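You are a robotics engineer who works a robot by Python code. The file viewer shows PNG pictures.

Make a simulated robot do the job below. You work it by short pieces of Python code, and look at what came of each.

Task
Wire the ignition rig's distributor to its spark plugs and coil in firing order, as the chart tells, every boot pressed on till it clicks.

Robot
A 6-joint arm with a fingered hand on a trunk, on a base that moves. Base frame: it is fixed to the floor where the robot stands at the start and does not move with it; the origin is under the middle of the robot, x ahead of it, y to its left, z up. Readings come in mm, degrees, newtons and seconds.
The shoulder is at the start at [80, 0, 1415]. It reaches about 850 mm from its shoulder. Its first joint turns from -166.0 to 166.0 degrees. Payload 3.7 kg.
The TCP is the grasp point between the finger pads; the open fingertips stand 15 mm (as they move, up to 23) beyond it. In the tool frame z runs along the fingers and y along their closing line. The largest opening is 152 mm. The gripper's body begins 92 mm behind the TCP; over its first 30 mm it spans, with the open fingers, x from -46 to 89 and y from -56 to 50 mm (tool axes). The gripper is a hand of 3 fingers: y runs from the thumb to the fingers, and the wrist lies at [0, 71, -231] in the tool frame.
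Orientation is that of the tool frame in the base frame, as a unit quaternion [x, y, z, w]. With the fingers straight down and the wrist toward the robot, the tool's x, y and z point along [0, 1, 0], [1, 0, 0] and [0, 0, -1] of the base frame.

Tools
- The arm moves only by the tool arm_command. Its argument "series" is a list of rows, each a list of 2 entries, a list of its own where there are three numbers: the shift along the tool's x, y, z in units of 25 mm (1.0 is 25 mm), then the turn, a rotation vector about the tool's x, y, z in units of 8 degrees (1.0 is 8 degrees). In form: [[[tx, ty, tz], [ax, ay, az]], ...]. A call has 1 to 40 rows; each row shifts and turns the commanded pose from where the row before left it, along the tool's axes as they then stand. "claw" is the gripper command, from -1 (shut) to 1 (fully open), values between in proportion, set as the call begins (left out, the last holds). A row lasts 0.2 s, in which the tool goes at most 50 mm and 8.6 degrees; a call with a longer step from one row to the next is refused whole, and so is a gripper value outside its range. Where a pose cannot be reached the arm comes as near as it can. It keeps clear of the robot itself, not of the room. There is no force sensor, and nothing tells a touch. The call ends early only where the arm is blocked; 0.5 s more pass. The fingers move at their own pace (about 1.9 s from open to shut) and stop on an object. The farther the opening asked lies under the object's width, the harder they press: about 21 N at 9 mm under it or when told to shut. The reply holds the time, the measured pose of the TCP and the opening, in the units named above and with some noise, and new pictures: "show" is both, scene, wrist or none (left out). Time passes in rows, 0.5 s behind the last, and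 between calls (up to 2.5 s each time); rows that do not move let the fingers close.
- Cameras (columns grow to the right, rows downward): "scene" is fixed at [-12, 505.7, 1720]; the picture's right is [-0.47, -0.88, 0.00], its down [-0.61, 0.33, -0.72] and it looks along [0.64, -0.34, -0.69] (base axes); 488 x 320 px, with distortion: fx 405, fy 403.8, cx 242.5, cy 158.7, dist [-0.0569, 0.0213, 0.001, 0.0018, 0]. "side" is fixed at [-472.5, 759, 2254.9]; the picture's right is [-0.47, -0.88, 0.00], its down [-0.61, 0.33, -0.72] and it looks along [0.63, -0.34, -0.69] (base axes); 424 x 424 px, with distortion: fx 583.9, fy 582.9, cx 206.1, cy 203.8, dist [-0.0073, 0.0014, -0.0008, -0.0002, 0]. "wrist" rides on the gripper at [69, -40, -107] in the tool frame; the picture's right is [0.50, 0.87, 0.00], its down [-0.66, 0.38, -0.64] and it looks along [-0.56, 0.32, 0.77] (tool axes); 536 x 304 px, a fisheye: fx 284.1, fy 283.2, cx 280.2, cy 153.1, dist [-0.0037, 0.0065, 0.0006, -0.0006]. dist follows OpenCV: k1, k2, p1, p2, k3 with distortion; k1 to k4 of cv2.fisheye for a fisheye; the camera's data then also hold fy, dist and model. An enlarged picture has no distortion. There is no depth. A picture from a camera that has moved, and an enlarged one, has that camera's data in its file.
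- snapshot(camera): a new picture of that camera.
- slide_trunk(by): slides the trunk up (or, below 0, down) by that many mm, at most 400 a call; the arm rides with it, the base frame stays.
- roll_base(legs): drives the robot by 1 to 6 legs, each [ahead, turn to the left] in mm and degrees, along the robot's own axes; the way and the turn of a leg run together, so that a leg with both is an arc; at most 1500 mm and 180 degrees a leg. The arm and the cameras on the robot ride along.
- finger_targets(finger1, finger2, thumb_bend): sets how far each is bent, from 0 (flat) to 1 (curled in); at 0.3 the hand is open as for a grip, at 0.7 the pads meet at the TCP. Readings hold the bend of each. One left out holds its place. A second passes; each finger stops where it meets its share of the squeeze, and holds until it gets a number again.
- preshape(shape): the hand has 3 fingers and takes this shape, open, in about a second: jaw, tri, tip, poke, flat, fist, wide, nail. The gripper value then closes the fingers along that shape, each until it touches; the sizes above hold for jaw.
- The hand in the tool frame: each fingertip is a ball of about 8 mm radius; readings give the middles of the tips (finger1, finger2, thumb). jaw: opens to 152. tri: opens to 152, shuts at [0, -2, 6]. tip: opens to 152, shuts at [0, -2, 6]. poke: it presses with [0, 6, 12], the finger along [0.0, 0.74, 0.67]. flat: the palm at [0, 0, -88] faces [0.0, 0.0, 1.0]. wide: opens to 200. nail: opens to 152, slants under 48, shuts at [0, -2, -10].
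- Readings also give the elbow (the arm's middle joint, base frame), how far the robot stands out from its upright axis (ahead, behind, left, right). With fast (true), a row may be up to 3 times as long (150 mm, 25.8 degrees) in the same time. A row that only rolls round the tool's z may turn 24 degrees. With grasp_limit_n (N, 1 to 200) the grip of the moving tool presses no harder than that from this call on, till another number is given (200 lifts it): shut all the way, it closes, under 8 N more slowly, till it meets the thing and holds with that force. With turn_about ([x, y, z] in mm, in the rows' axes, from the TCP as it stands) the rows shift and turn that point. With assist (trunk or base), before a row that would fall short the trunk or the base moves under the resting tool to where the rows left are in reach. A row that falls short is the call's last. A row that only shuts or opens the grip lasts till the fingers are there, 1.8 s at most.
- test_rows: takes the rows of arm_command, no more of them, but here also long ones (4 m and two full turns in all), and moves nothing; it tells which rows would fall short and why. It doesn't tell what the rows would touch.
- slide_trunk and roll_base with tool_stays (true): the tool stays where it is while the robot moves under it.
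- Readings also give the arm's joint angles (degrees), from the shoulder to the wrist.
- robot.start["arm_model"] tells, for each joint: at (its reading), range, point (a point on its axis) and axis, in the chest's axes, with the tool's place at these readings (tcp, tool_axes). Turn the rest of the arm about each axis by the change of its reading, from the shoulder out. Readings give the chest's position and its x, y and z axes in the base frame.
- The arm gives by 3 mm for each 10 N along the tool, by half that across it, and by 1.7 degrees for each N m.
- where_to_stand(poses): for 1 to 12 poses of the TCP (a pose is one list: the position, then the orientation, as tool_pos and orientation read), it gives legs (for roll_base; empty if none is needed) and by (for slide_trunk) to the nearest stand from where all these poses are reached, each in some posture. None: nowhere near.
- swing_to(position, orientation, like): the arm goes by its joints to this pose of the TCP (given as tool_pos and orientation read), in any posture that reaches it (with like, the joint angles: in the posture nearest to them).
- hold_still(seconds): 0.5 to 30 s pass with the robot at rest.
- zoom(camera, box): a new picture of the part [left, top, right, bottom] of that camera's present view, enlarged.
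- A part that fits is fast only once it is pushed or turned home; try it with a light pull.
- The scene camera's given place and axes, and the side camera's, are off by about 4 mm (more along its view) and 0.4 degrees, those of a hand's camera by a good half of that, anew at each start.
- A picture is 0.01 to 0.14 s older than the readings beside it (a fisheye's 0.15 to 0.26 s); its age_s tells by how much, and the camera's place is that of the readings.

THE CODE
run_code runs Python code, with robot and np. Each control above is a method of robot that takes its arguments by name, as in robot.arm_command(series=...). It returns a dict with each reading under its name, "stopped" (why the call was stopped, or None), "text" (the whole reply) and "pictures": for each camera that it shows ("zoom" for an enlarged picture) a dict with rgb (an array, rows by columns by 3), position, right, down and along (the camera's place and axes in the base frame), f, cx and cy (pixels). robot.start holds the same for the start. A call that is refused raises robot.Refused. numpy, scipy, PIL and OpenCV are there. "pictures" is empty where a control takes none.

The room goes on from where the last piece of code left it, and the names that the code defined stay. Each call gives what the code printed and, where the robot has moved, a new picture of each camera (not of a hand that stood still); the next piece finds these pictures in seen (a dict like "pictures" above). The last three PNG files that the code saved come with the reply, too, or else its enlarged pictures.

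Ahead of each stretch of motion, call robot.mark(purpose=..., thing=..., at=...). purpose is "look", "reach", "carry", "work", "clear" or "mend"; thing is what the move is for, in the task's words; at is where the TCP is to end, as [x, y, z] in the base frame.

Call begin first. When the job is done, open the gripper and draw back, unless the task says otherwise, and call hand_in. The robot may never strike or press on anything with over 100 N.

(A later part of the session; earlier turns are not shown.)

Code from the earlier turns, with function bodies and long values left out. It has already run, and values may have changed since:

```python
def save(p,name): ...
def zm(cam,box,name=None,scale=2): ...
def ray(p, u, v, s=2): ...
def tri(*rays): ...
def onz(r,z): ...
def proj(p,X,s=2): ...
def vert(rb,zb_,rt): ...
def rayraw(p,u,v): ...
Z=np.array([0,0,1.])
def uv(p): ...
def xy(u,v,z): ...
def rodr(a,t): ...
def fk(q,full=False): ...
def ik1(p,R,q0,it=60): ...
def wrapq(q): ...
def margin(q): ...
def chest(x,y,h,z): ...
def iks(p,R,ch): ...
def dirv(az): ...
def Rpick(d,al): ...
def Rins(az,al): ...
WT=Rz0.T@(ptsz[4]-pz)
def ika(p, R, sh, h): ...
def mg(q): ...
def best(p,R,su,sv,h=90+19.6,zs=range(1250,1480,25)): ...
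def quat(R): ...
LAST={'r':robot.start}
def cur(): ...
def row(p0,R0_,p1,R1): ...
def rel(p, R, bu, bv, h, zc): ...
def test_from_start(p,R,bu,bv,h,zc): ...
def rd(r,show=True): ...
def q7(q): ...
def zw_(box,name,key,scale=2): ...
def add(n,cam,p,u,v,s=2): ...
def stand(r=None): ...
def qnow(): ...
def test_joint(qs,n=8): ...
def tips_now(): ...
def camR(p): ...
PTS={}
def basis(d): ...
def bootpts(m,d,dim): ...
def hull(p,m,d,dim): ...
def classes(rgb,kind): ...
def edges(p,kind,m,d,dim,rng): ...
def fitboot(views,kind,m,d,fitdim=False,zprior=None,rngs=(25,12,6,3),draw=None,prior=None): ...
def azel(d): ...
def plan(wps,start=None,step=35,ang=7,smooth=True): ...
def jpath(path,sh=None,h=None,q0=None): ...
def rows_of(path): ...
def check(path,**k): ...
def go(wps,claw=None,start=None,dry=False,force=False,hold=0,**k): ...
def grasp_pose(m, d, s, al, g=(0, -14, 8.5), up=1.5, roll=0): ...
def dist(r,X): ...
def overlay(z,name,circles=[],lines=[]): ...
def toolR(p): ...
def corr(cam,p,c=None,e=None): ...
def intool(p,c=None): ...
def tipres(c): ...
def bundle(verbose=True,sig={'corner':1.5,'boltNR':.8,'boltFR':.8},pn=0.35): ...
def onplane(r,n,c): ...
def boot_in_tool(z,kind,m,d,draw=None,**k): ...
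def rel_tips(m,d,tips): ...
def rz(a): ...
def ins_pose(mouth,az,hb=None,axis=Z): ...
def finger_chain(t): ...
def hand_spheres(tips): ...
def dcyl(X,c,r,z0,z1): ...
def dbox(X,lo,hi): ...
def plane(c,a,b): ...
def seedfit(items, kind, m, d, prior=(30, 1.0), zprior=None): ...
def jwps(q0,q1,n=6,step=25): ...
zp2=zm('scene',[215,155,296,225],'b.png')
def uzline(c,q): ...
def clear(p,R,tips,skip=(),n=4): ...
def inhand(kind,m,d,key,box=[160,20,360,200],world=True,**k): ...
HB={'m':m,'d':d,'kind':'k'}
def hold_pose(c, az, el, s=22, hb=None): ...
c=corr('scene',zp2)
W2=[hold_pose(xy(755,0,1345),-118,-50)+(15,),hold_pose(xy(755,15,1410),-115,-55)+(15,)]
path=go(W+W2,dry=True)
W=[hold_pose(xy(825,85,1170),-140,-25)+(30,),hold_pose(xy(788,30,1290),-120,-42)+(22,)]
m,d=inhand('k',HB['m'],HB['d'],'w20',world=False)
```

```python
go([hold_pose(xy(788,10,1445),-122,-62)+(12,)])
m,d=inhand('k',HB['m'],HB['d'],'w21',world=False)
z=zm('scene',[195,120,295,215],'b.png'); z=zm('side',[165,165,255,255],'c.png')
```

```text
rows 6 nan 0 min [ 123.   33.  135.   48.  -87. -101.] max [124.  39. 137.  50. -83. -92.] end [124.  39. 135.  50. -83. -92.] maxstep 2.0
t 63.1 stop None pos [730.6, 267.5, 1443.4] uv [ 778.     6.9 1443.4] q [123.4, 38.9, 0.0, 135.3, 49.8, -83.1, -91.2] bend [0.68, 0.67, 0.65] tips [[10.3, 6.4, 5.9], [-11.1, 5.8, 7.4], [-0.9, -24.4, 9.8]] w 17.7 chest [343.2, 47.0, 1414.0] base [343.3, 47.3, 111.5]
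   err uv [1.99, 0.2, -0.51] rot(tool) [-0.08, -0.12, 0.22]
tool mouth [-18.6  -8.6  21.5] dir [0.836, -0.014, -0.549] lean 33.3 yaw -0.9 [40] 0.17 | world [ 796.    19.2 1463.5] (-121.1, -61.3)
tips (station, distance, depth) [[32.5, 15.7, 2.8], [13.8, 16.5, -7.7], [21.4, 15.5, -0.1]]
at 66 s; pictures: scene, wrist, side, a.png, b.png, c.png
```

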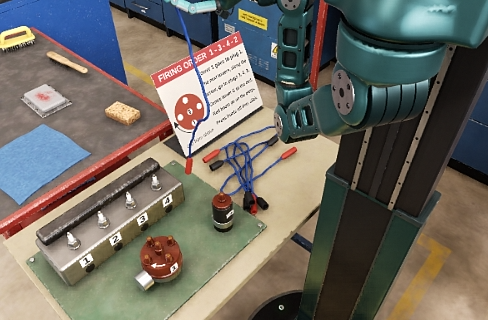

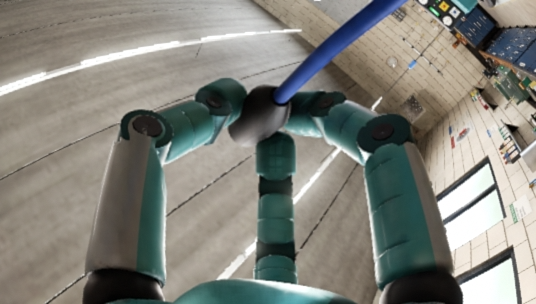

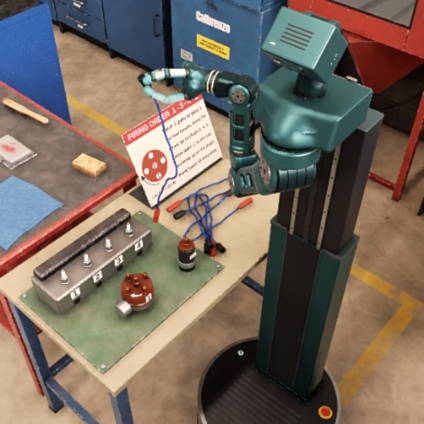

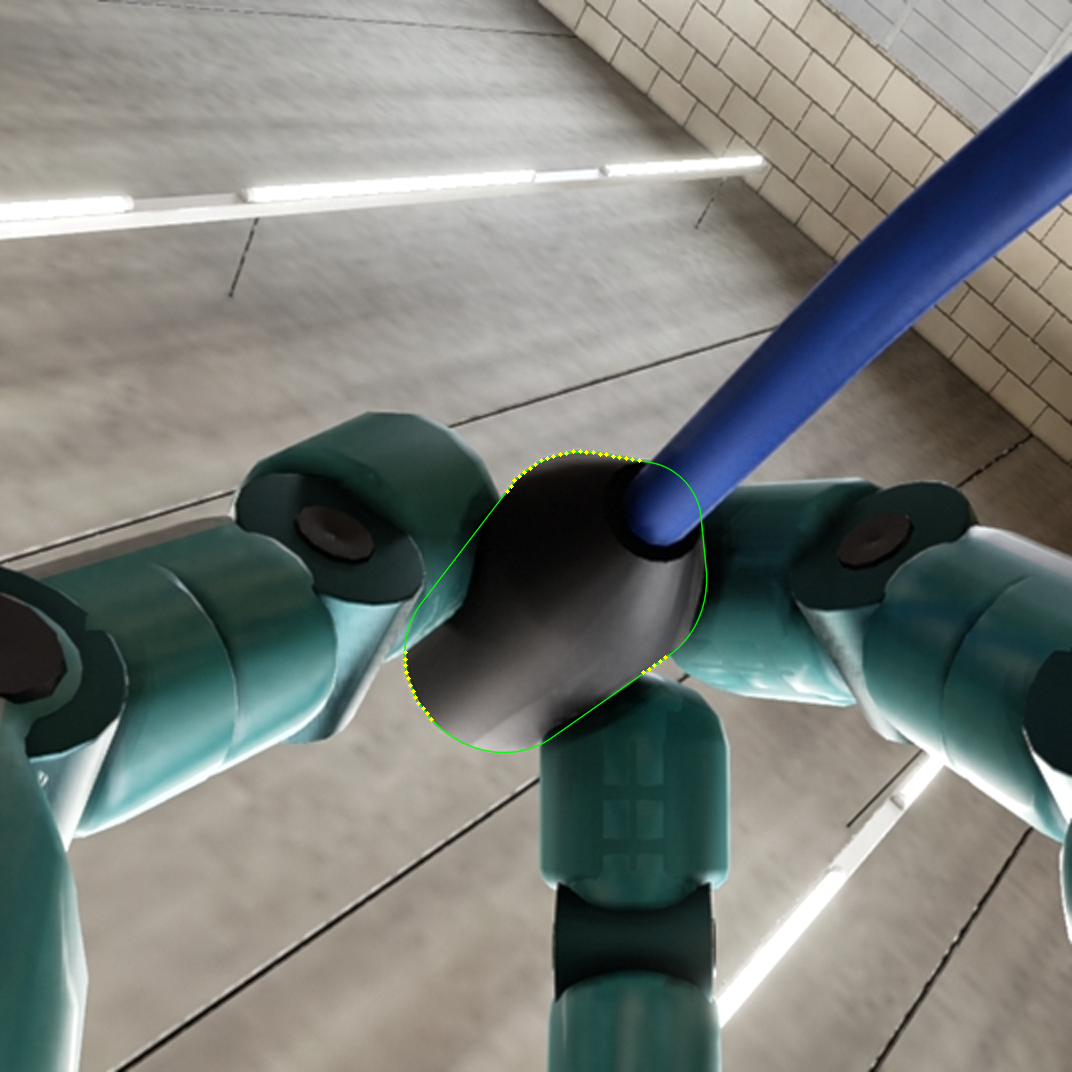

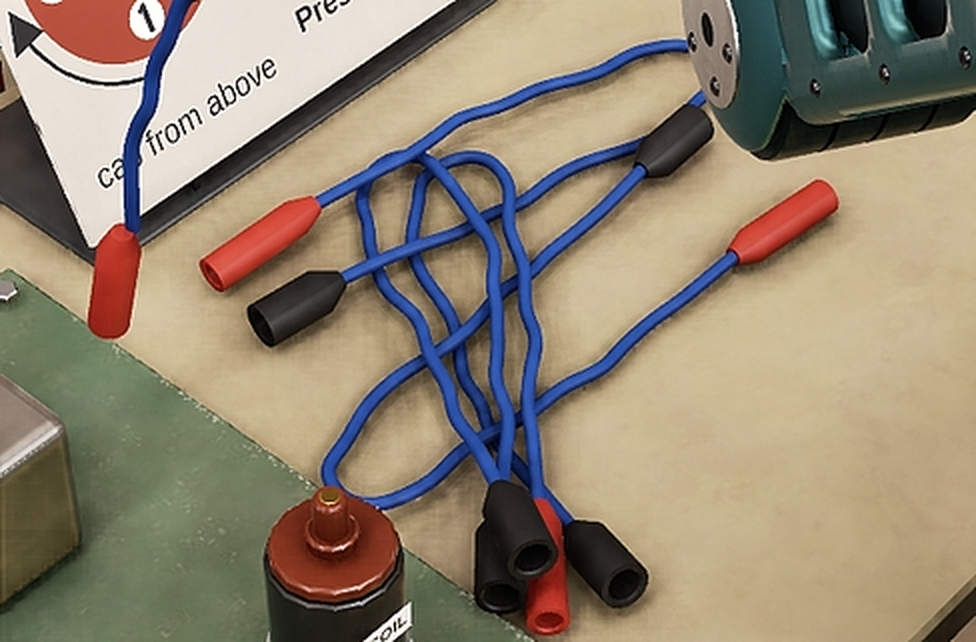

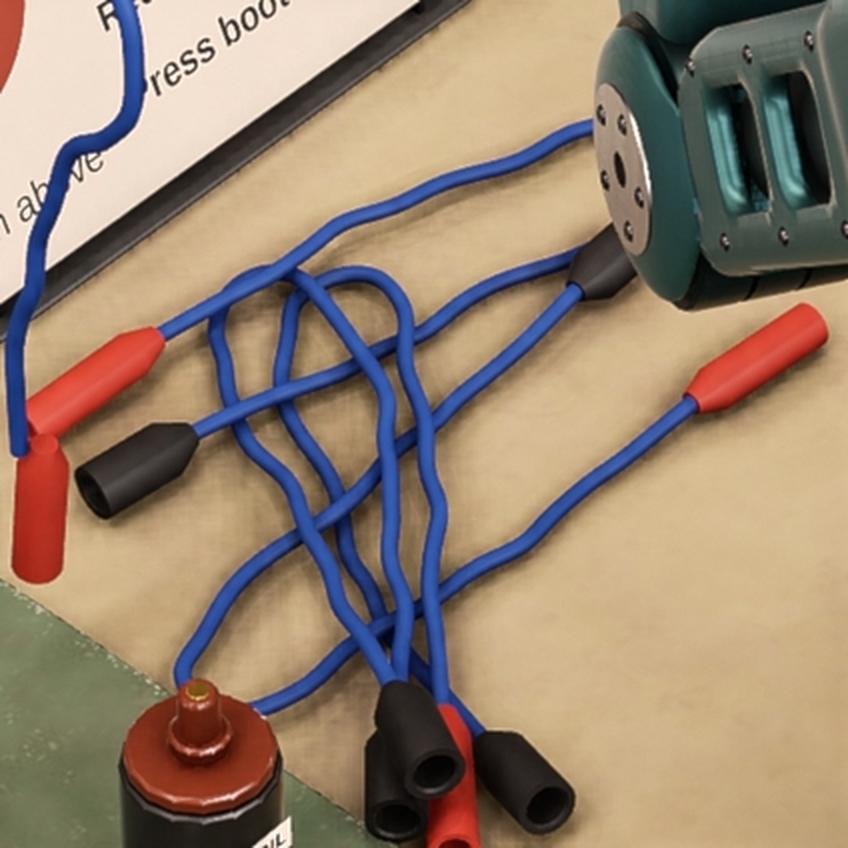

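```python
HB={'m':m,'d':d,'kind':'k'}
robot.mark(purpose='carry',thing='black boot of the first lead',at=(PTS['T4']+Z*5).tolist())
go([hold_pose(xy(778,-12,1395),-122,-58)+(12,),hold_pose(xy(775,5,1365),-122,-52)+(12,),hold_pose(xy(768,70,1300),-122,-38)+(20,)])
m,d=inhand('k',HB['m'],HB['d'],'w22',world=False)
z=zm('scene',[160,130,280,220],'b.png'); z=zm('side',[135,170,235,270],'c.png')
```

```text
rows 12 nan 0 min [ 112.   27.  134.   35.  -98. -107.] max [128.  39. 144.  55. -82. -92.] end [ 112.   27.  144.   35.  -98. -107.] maxstep 4.0
t 69.9 stop None pos [688.0, 317.1, 1303.5] uv [ 754.5   67.9 1303.5] q [112.2, 26.7, 0.0, 144.8, 35.6, -98.0, -106.7] bend [0.68, 0.67, 0.65] tips [[10.3, 6.4, 5.9], [-11.1, 5.8, 7.4], [-0.9, -24.4, 9.8]] w 17.5 chest [342.8, 47.7, 1414.0] base [343.3, 47.3, 111.5]
   err uv [-1.2, 0.79, 0.51] rot(tool) [-0.09, 0.02, -0.09]
tool mouth [-18.5  -8.8  21.7] dir [0.836, -0.008, -0.549] lean 33.3 yaw -0.6 [38] 0.16 | world [ 776.2   85.6 1313.9] (-122.3, -38.0)
tips (station, distance, depth) [[32.7, 15.7, 2.6], [14.0, 16.7, -7.9], [21.4, 15.5, -0.3]]
at 70 s; pictures: scene, wrist, side, a.png, b.png, c.png
```

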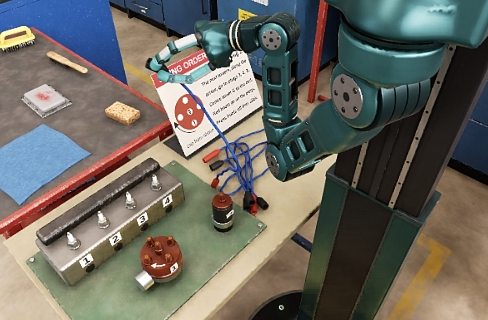

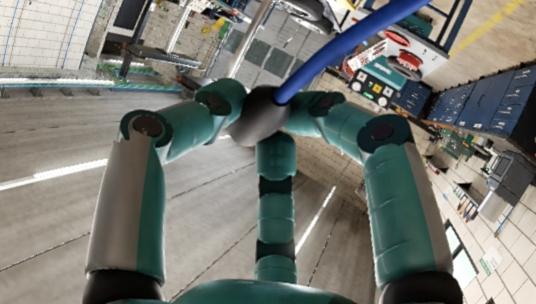

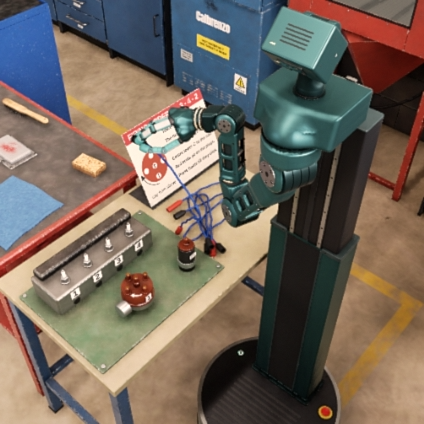

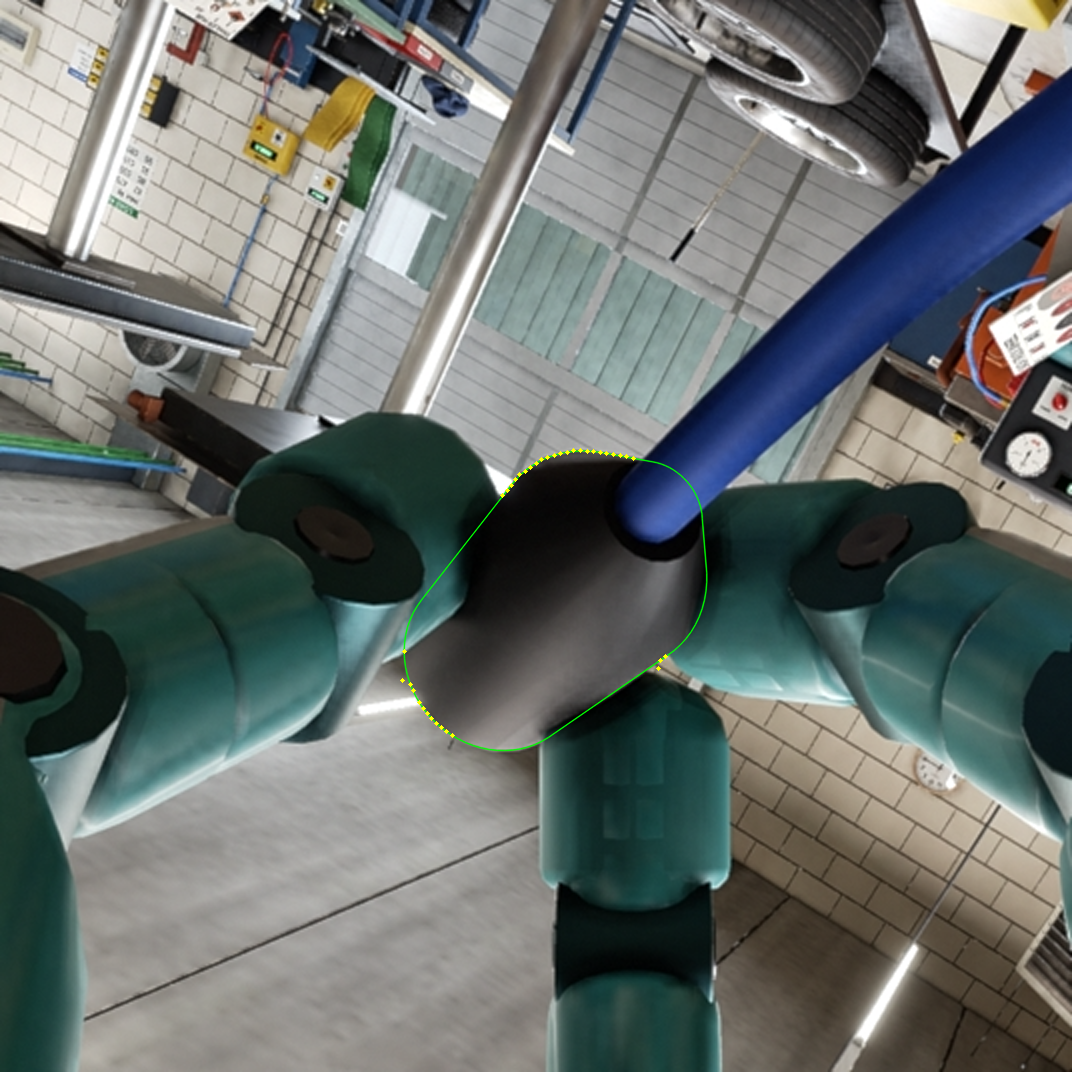

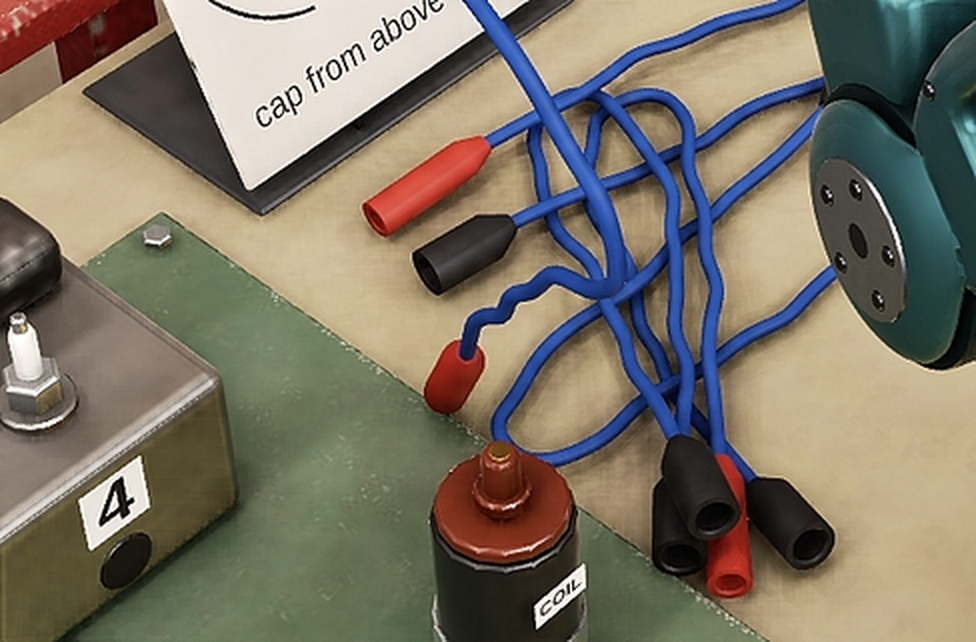

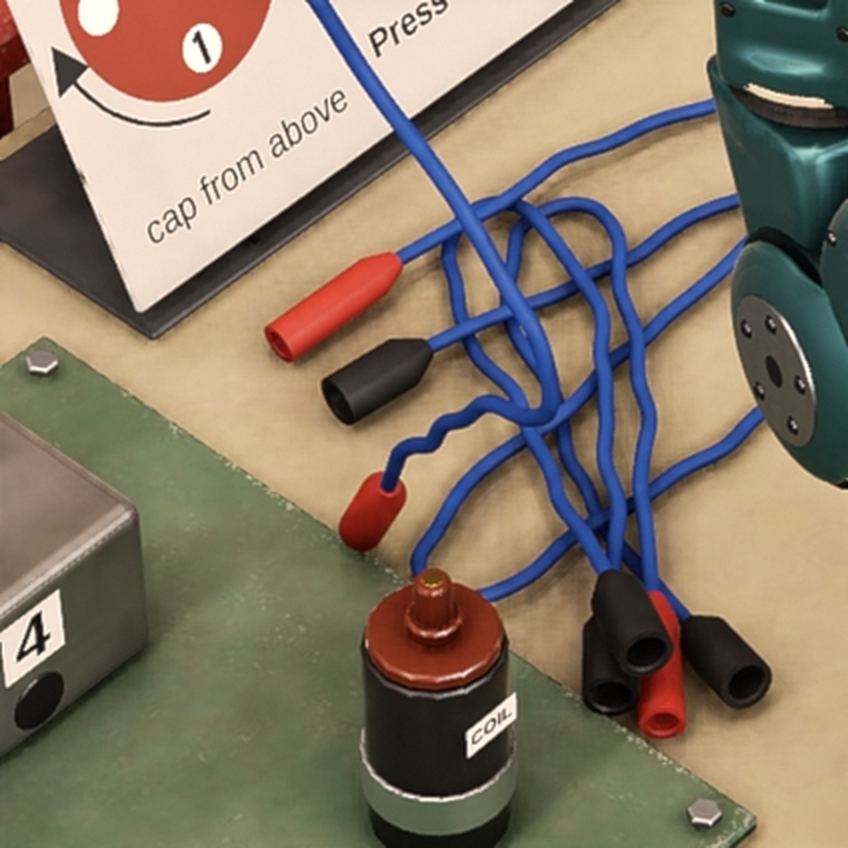

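```python
rd(robot.roll_base(legs=[[245,0]]))
m,d=inhand('k',HB['m'],HB['d'],'w23',world=False)
z=zm('scene',[130,110,280,220],'b.png'); z=zm('side',[100,140,235,270],'c.png')
HB={'m':m,'d':d,'kind':'k'}; tips=LAST['r']['fingertips']
for az in (-118,-125,-132):
    pi,Ri=ins_pose(PTS['T4']-Z*19,az); print(az,clear(pi,Ri,tips,('T4',)),[ika(pi+Z*dz,Ri,*stand())[0].round().tolist() for dz in (0,50)])
```

```text
t 72.7 stop None pos [603.8, 532.5, 1302.2] uv [ 747.4  299.1 1302.2] q [112.2, 26.7, 0.0, 144.7, 35.7, -97.9, -106.7] bend [0.68, 0.67, 0.65] tips [[10.3, 6.4, 5.9], [-11.1, 5.8, 7.4], [-0.9, -24.4, 9.8]] w 17.5 chest [259.0, 263.2, 1414.0] base [258.9, 263.8, 111.5]
tool mouth [-18.5  -8.7  21.6] dir [0.836, -0.013, -0.548] lean 33.2 yaw -0.9 [37] 0.17 | world [ 769.   316.7 1312.6] (-121.9, -38.0)
tips (station, distance, depth) [[32.5, 15.7, 2.7], [13.8, 16.6, -7.8], [21.4, 15.4, -0.2]]
-118 {'TC': 2.6, 'cap': 2.7, 'T3': 10.8, 'T2': 31.0} [[66.0, 26.0, 60.0, -65.0, -97.0, -149.0], [66.0, 24.0, 73.0, -67.0, -102.0, -159.0]]
-125 {'cap': 3.4, 'TC': 4.1, 'T3': 14.0, 'T2': 32.8} [[68.0, 31.0, 51.0, -63.0, -100.0, -143.0], [68.0, 29.0, 65.0, -66.0, -105.0, -155.0]]
-132 {'cap': 3.8, 'TC': 5.9, 'T3': 16.7, 'T2': 34.6} [[70.0, 37.0, 40.0, -61.0, -101.0, -136.0], [70.0, 33.0, 57.0, -65.0, -108.0, -149.0]]
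at 74 s; pictures: scene, wrist, side, a.png, b.png, c.png
```

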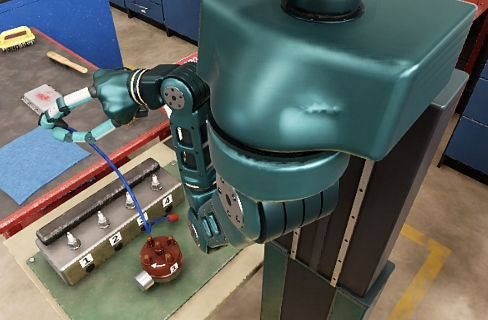

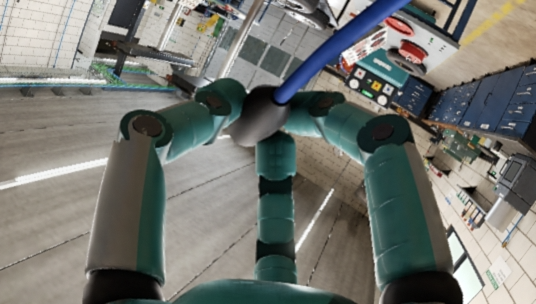

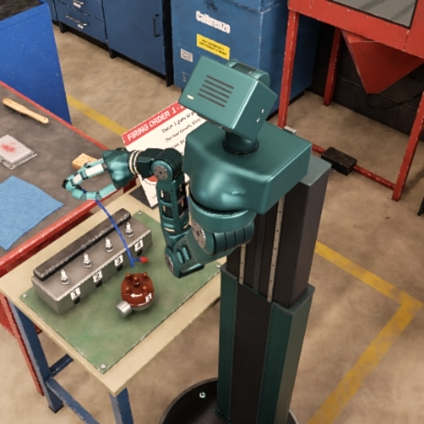

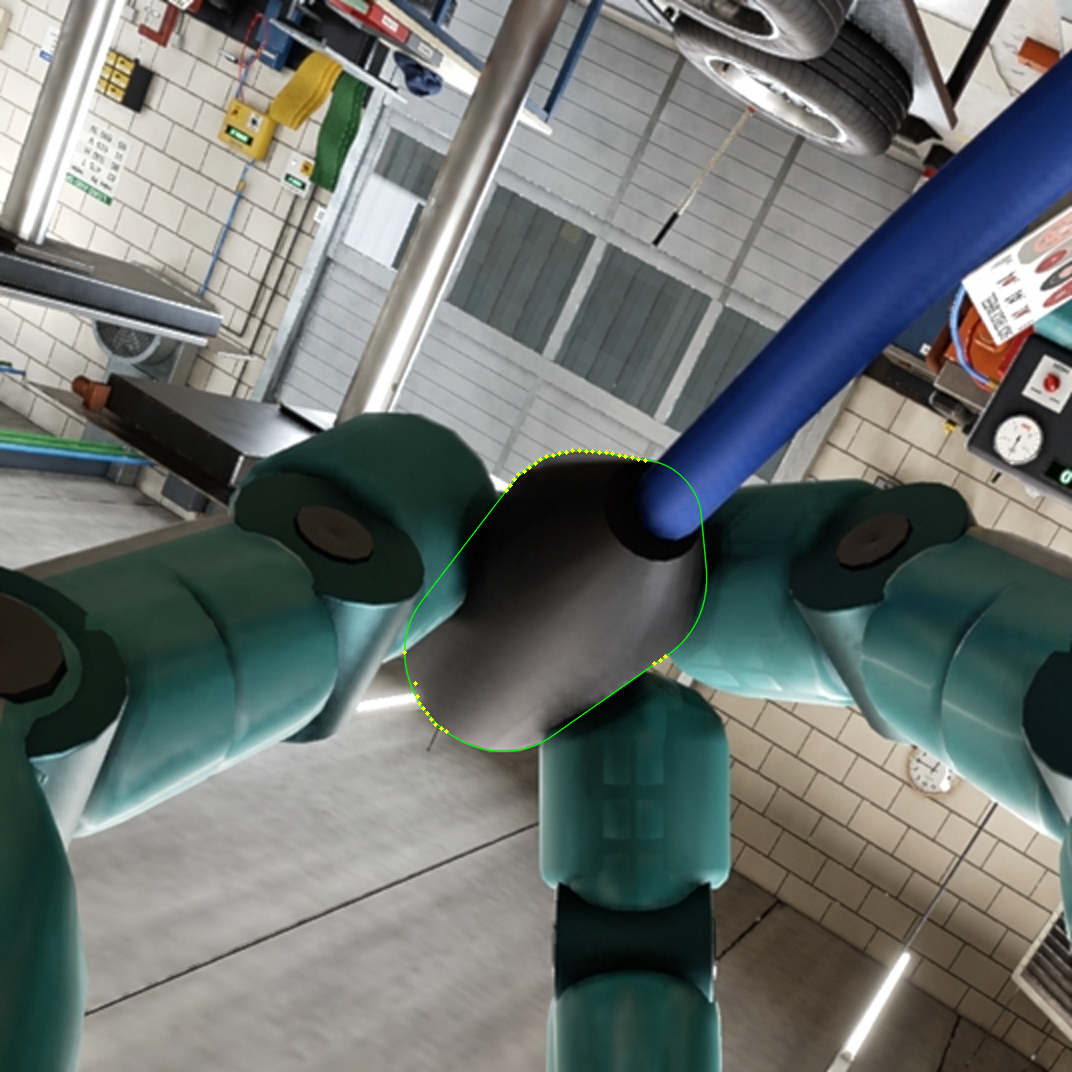

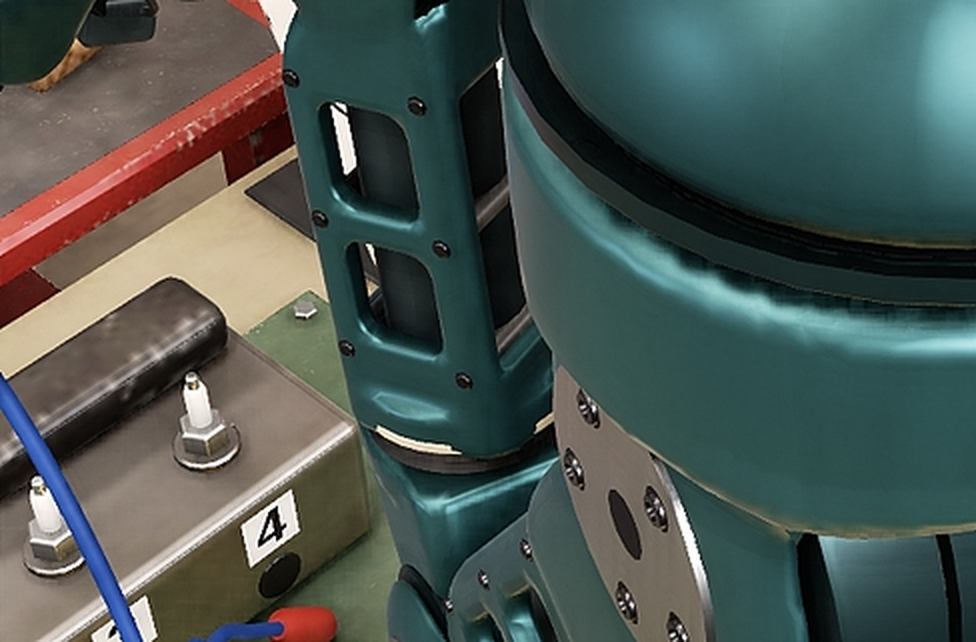

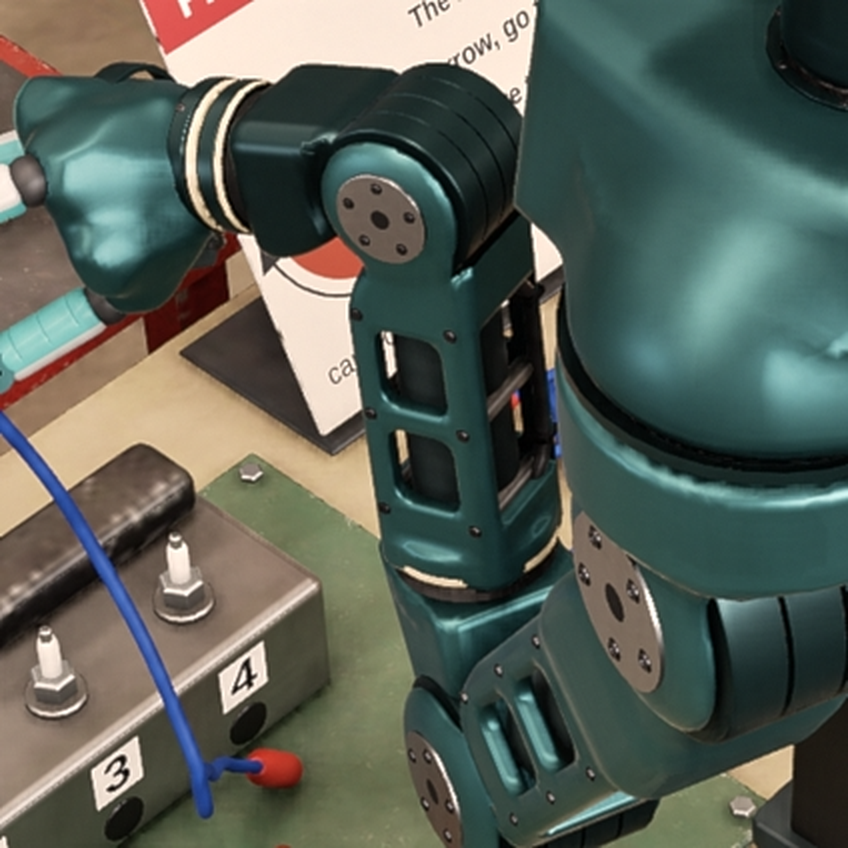

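```python
pi,Ri=ins_pose(PTS['T4']+Z*22,-128)
WA=[hold_pose(xy(755,250,1230),-122,-12)+(28,),hold_pose(xy(735,225,1130),-122,25)+(28,)]
WB=[hold_pose(xy(712,222,1040),-126,62)+(22,),(pi,Ri,16)]
path=go(WA+WB,dry=True); print([list(clear(a,b,tips).items())[0] for a,b in path[::3]])
if path is not None:
    go(WA)
    m,d=inhand('k',HB['m'],HB['d'],'w24',world=False)
    z=zm('scene',[90,130,260,270],'b.png'); z=zm('side',[90,160,225,295],'c.png')
```

```text
rows 19 nan 0 min [  69.   25.   60.  -65. -123. -165.] max [ 113.   33.  144.   36.  -98. -107.] end [  69.   31.   60.  -65. -105. -150.] maxstep 13.0
TEST: would fall short: row 4, 5, 6, 7, 8, 9, 10, 11, 12, 13, 14, 15, 16, 17, 18, 19 (row 4: joint 5 at its end (1 is at the shoulder); short by 7.0 mm and 3.0 degrees; another posture of the arm reaches the last pose; with assist the robot looks for a place from which the rows are in reach)
Traceback (most recent call last):
  File "code67", line 4, in <module>
    path=go(WA+WB,dry=True); print([list(clear(a,b,tips).items())[0] for a,b in path[::3]])
                                                                                ~~~~^^^^^
TypeError: 'NoneType' object is not subscriptable
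at 74 s; pictures: scene, wrist, side
```

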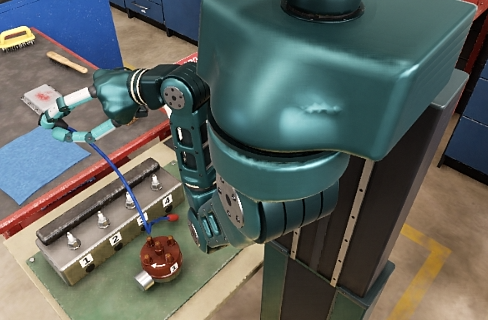

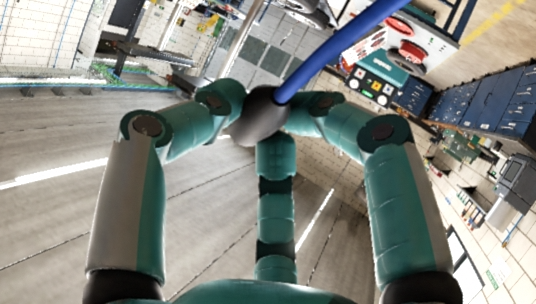

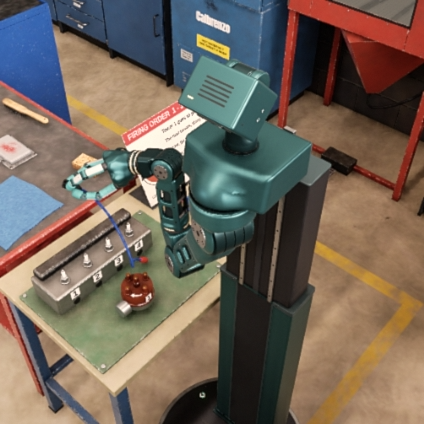

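```python
def desc(W,hb=None):
    hb=hb or HB
    for w in W:
        q=ika(w[0],w[1],*stand()); print(uv(w[0]+w[1]@(hb['m']+22*hb['d'])).round(),azel(w[1]@hb['d']),q[0].round() if q else None,list(clear(w[0],w[1],LAST['r']['fingertips']).items())[0])
qb=ika(pi,Ri,*stand())[0]
desc(jwps(qnow(),qb,8))
print()
WA=[hold_pose(xy(760,255,1200),-122,-25)+(28,),hold_pose(xy(750,235,1100),-124,8)+(28,)]
WB=[hold_pose(xy(725,228,1030),-128,48)+(22,),hold_pose(xy(703,221,992),-128,78)+(18,),(pi,Ri,12)]
desc(WA+WB); go(WA+WB,dry=True);
```

```text
[ 805.  290. 1240.] (-130.3, -28.1) [ 107.   27.  134.   23.  -99. -112.] ('chart', 44.0)
[ 830.  283. 1170.] (-134.6, -15.0) [ 101.   28.  123.   11. -100. -118.] ('chart', 44.0)
[ 833.  277. 1099.] (-136.0, 0.2) [  96.   28.  113.   -2. -101. -123.] ('chart', 44.0)
[ 817.  270. 1036.] (-135.3, 16.8) [  90.   29.  102.  -15. -102. -128.] ('chart', 44.0)
[788. 259. 989.] (-133.1, 34.3) [  85.   29.   92.  -27. -103. -134.] ('P2', 33.9)
[753. 244. 963.] (-129.7, 52.5) [  79.   30.   81.  -40. -103. -139.] ('chart', 44.0)
[721. 229. 960.] (-125.5, 71.2) [  74.   30.   70.  -52. -104. -145.] ('T4', 25.6)
[697. 219. 977.] (-152.7, 90.0) [  69.   31.   60.  -65. -105. -150.] ('TC', 23.2)

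[ 760.  255. 1200.] (-122.0, -25.0) [ 116.   19.  137.   34.  -95. -126.] ('chart', 44.0)
[ 750.  235. 1100.] (-124.0, 8.0) [ 101.   19.  132.    1. -106. -144.] ('chart', 44.0)
[ 725.  228. 1030.] (-128.0, 48.0) [  79.   22.  110.  -41. -108. -156.] ('chart', 44.0)
[703. 221. 992.] (-128.0, 78.0) [  71.   27.   79.  -60. -106. -155.] ('TC', 40.3)
[698. 219. 977.] (-117.9, 90.0) [  69.   31.   60.  -65. -105. -150.] ('TC', 23.5)
rows 21 nan 0 min [  69.   19.   60.  -65. -109. -157.] max [ 116.   31.  144.   36.  -95. -107.] end [  69.   31.   60.  -65. -105. -150.] maxstep 11.0
at 74 s; pictures: scene, wrist, side
```

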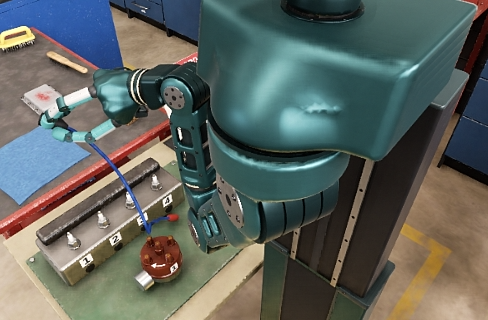

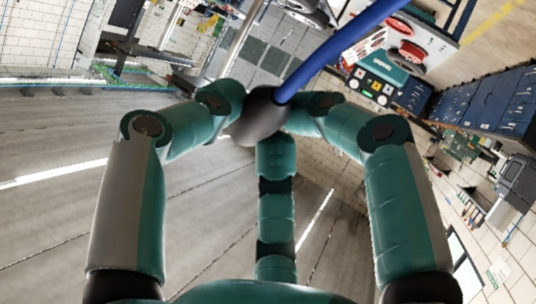

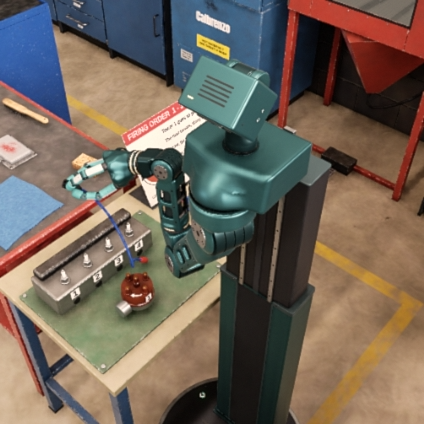

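```python
WA=[hold_pose(xy(770,240,1200),-110,-25)+(28,),hold_pose(xy(765,225,1095),-110,8)+(28,)]
desc(WA)
go(WA)
m,d=inhand('k',HB['m'],HB['d'],'w24',world=False)
z=zm('scene',[90,130,260,270],'b.png'); z=zm('side',[90,160,225,295],'c.png')
```

```text
[ 770.  240. 1200.] (-110.0, -25.0) [ 121.   25.  124.   48.  -95. -136.] ('chart', 44.0)
[ 765.  225. 1095.] (-110.0, 8.0) [ 106.   23.  124.   15. -102. -155.] ('chart', 44.0)
rows 9 nan 0 min [ 106.   23.  124.   15. -102. -155.] max [ 120.   26.  144.   47.  -95. -107.] end [ 106.   23.  124.   15. -102. -155.] maxstep 8.0
t 75.8 stop None pos [632.6, 466.2, 1103.0] uv [ 752.3  227.  1103. ] q [106.2, 22.4, 0.0, 125.0, 14.6, -103.0, -154.5] bend [0.68, 0.68, 0.65] tips [[10.3, 6.4, 5.9], [-11.1, 5.8, 7.4], [-0.9, -24.4, 9.8]] w 17.5 chest [258.1, 264.7, 1413.3] base [258.9, 263.8, 111.5]
   err uv [-2.86, 2.7, -0.64] rot(tool) [0.18, 0.09, 0.35]
tool mouth [-18.6  -8.9  22. ] dir [0.835, -0.007, -0.55] lean 33.4 yaw -0.4 [40] 0.18 | world [ 770.   248.2 1090.9] (-110.8, 8.2)
tips (station, distance, depth) [[32.9, 15.7, 2.4], [14.2, 16.8, -8.1], [21.6, 15.4, -0.5]]
at 76 s; pictures: scene, wrist, side, a.png, b.png, c.png
```

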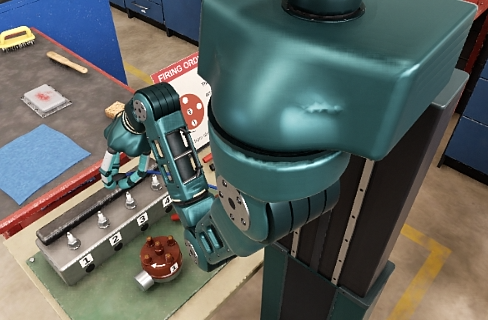

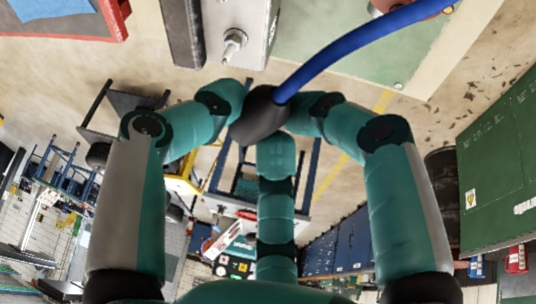

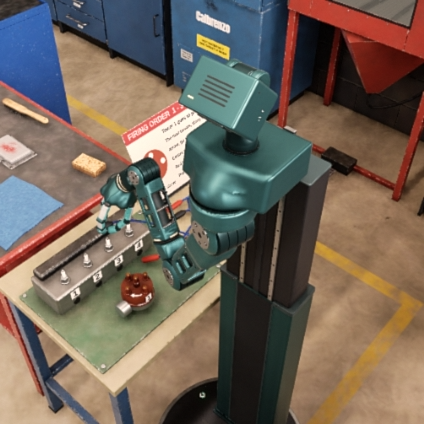

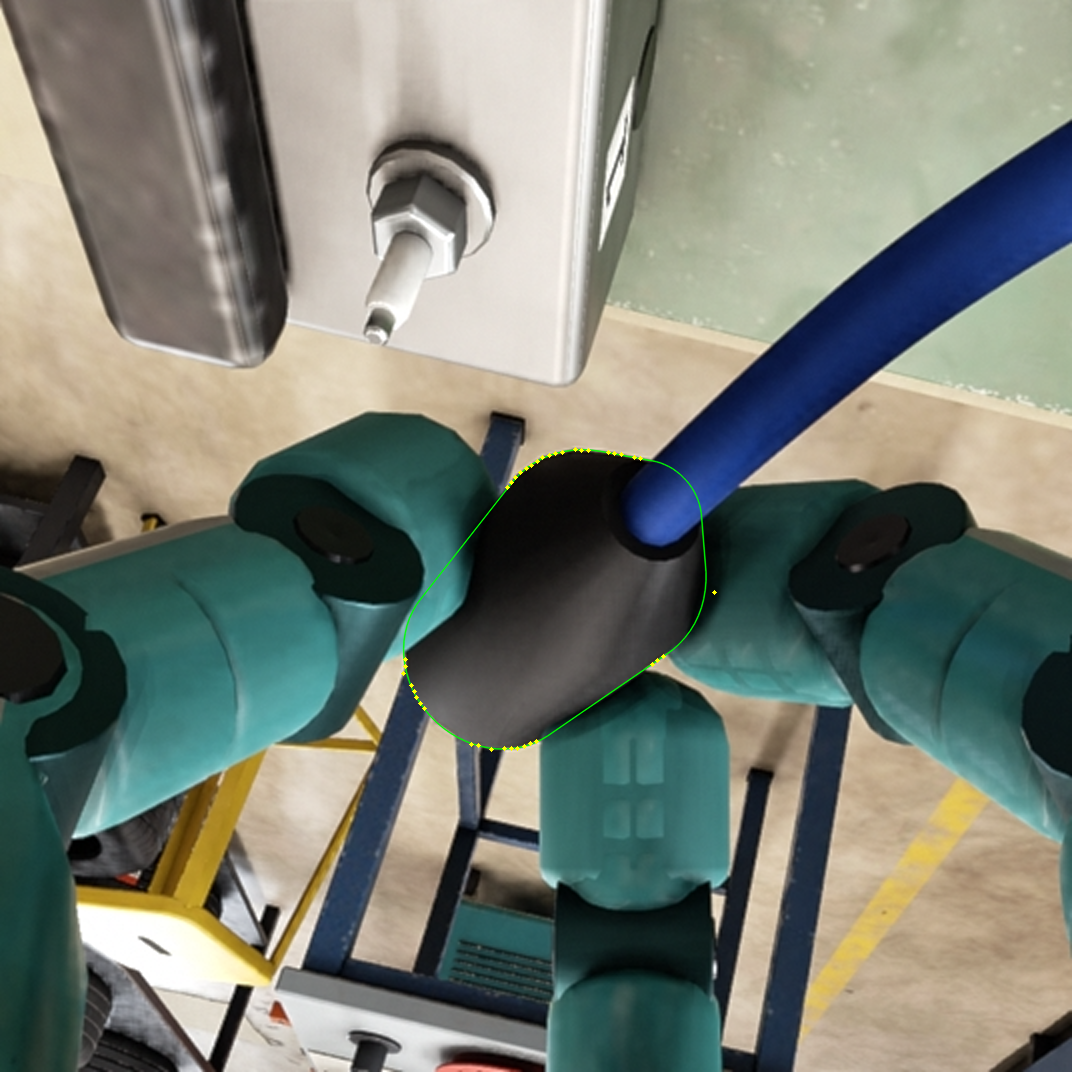

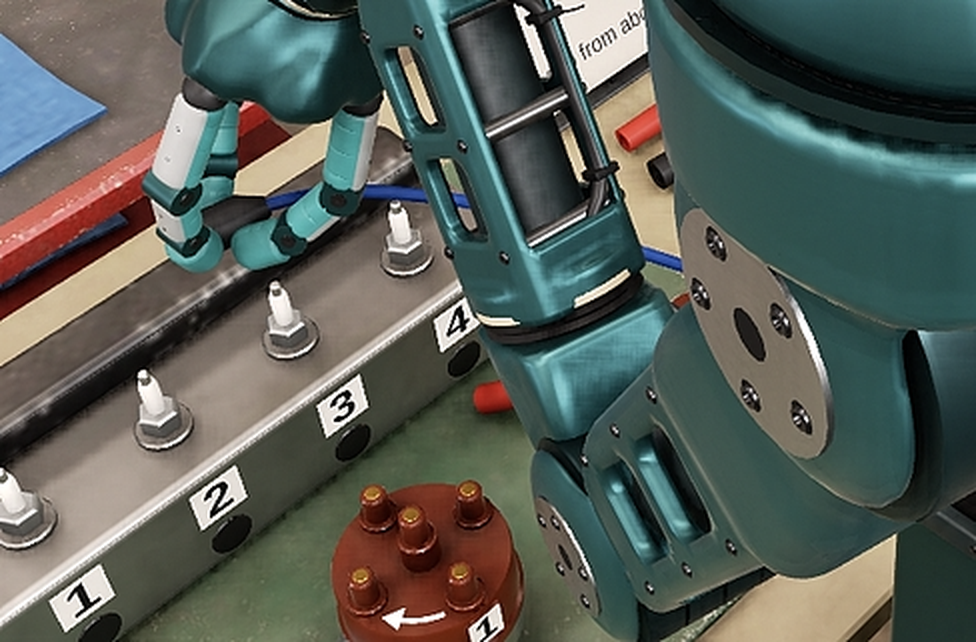

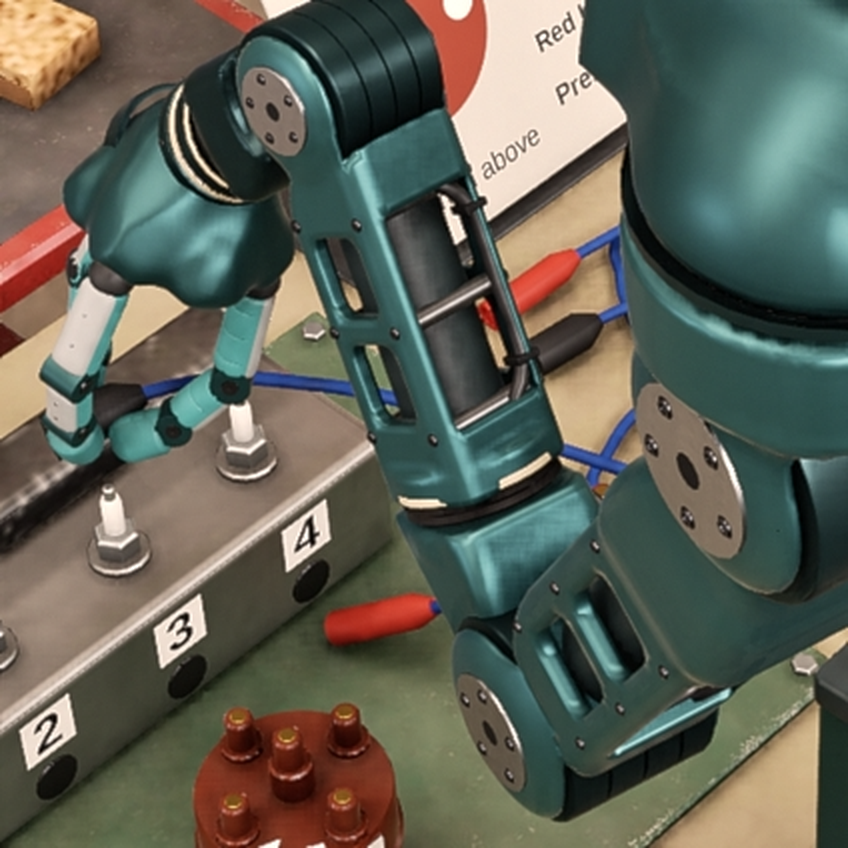

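```python
HB={'m':m,'d':d,'kind':'k'}
pi,Ri=ins_pose(PTS['T4']+Z*22,-128)
WB=[hold_pose(xy(730,226,1030),-122,48)+(22,),hold_pose(xy(703,221,992),-128,78)+(18,),(pi,Ri,12)]
go(WB)
m,d=inhand('k',HB['m'],HB['d'],'w25',world=False)
w25b=zw_([120,20,400,260],'b.png','w25b')
z=zm('scene',[120,205,201,285],'c.png'); zs25=z
```

```text
rows 12 nan 0 min [  69.   22.   61.  -65. -107. -161.] max [ 106.   31.  125.   15. -103. -151.] end [  69.   31.   61.  -65. -105. -151.] maxstep 12.0
t 79.0 stop None pos [580.5, 450.9, 983.8] uv [698.1 230.  983.8] q [68.9, 31.1, 0.0, 59.9, -64.9, -105.0, -150.9] bend [0.68, 0.68, 0.65] tips [[10.3, 6.4, 5.9], [-11.1, 5.8, 7.4], [-0.9, -24.4, 9.8]] w 17.4 chest [258.4, 264.5, 1413.3] base [258.9, 263.8, 111.5]
   err uv [2.64, -1.23, 1.03] rot(tool) [0.14, 0.14, 0.09]
tool mouth [-18.3  -9.   21.7] dir [0.834, -0.017, -0.552] lean 33.5 yaw -1.1 [52] 0.18 | world [700.4 218.  956.7] (-2.8, 89.5)
tips (station, distance, depth) [[32.3, 16.1, 2.7], [13.7, 16.9, -7.9], [21.3, 15.1, -0.3]]
at 79 s; pictures: scene, wrist, side, a.png, b.png, c.png
```

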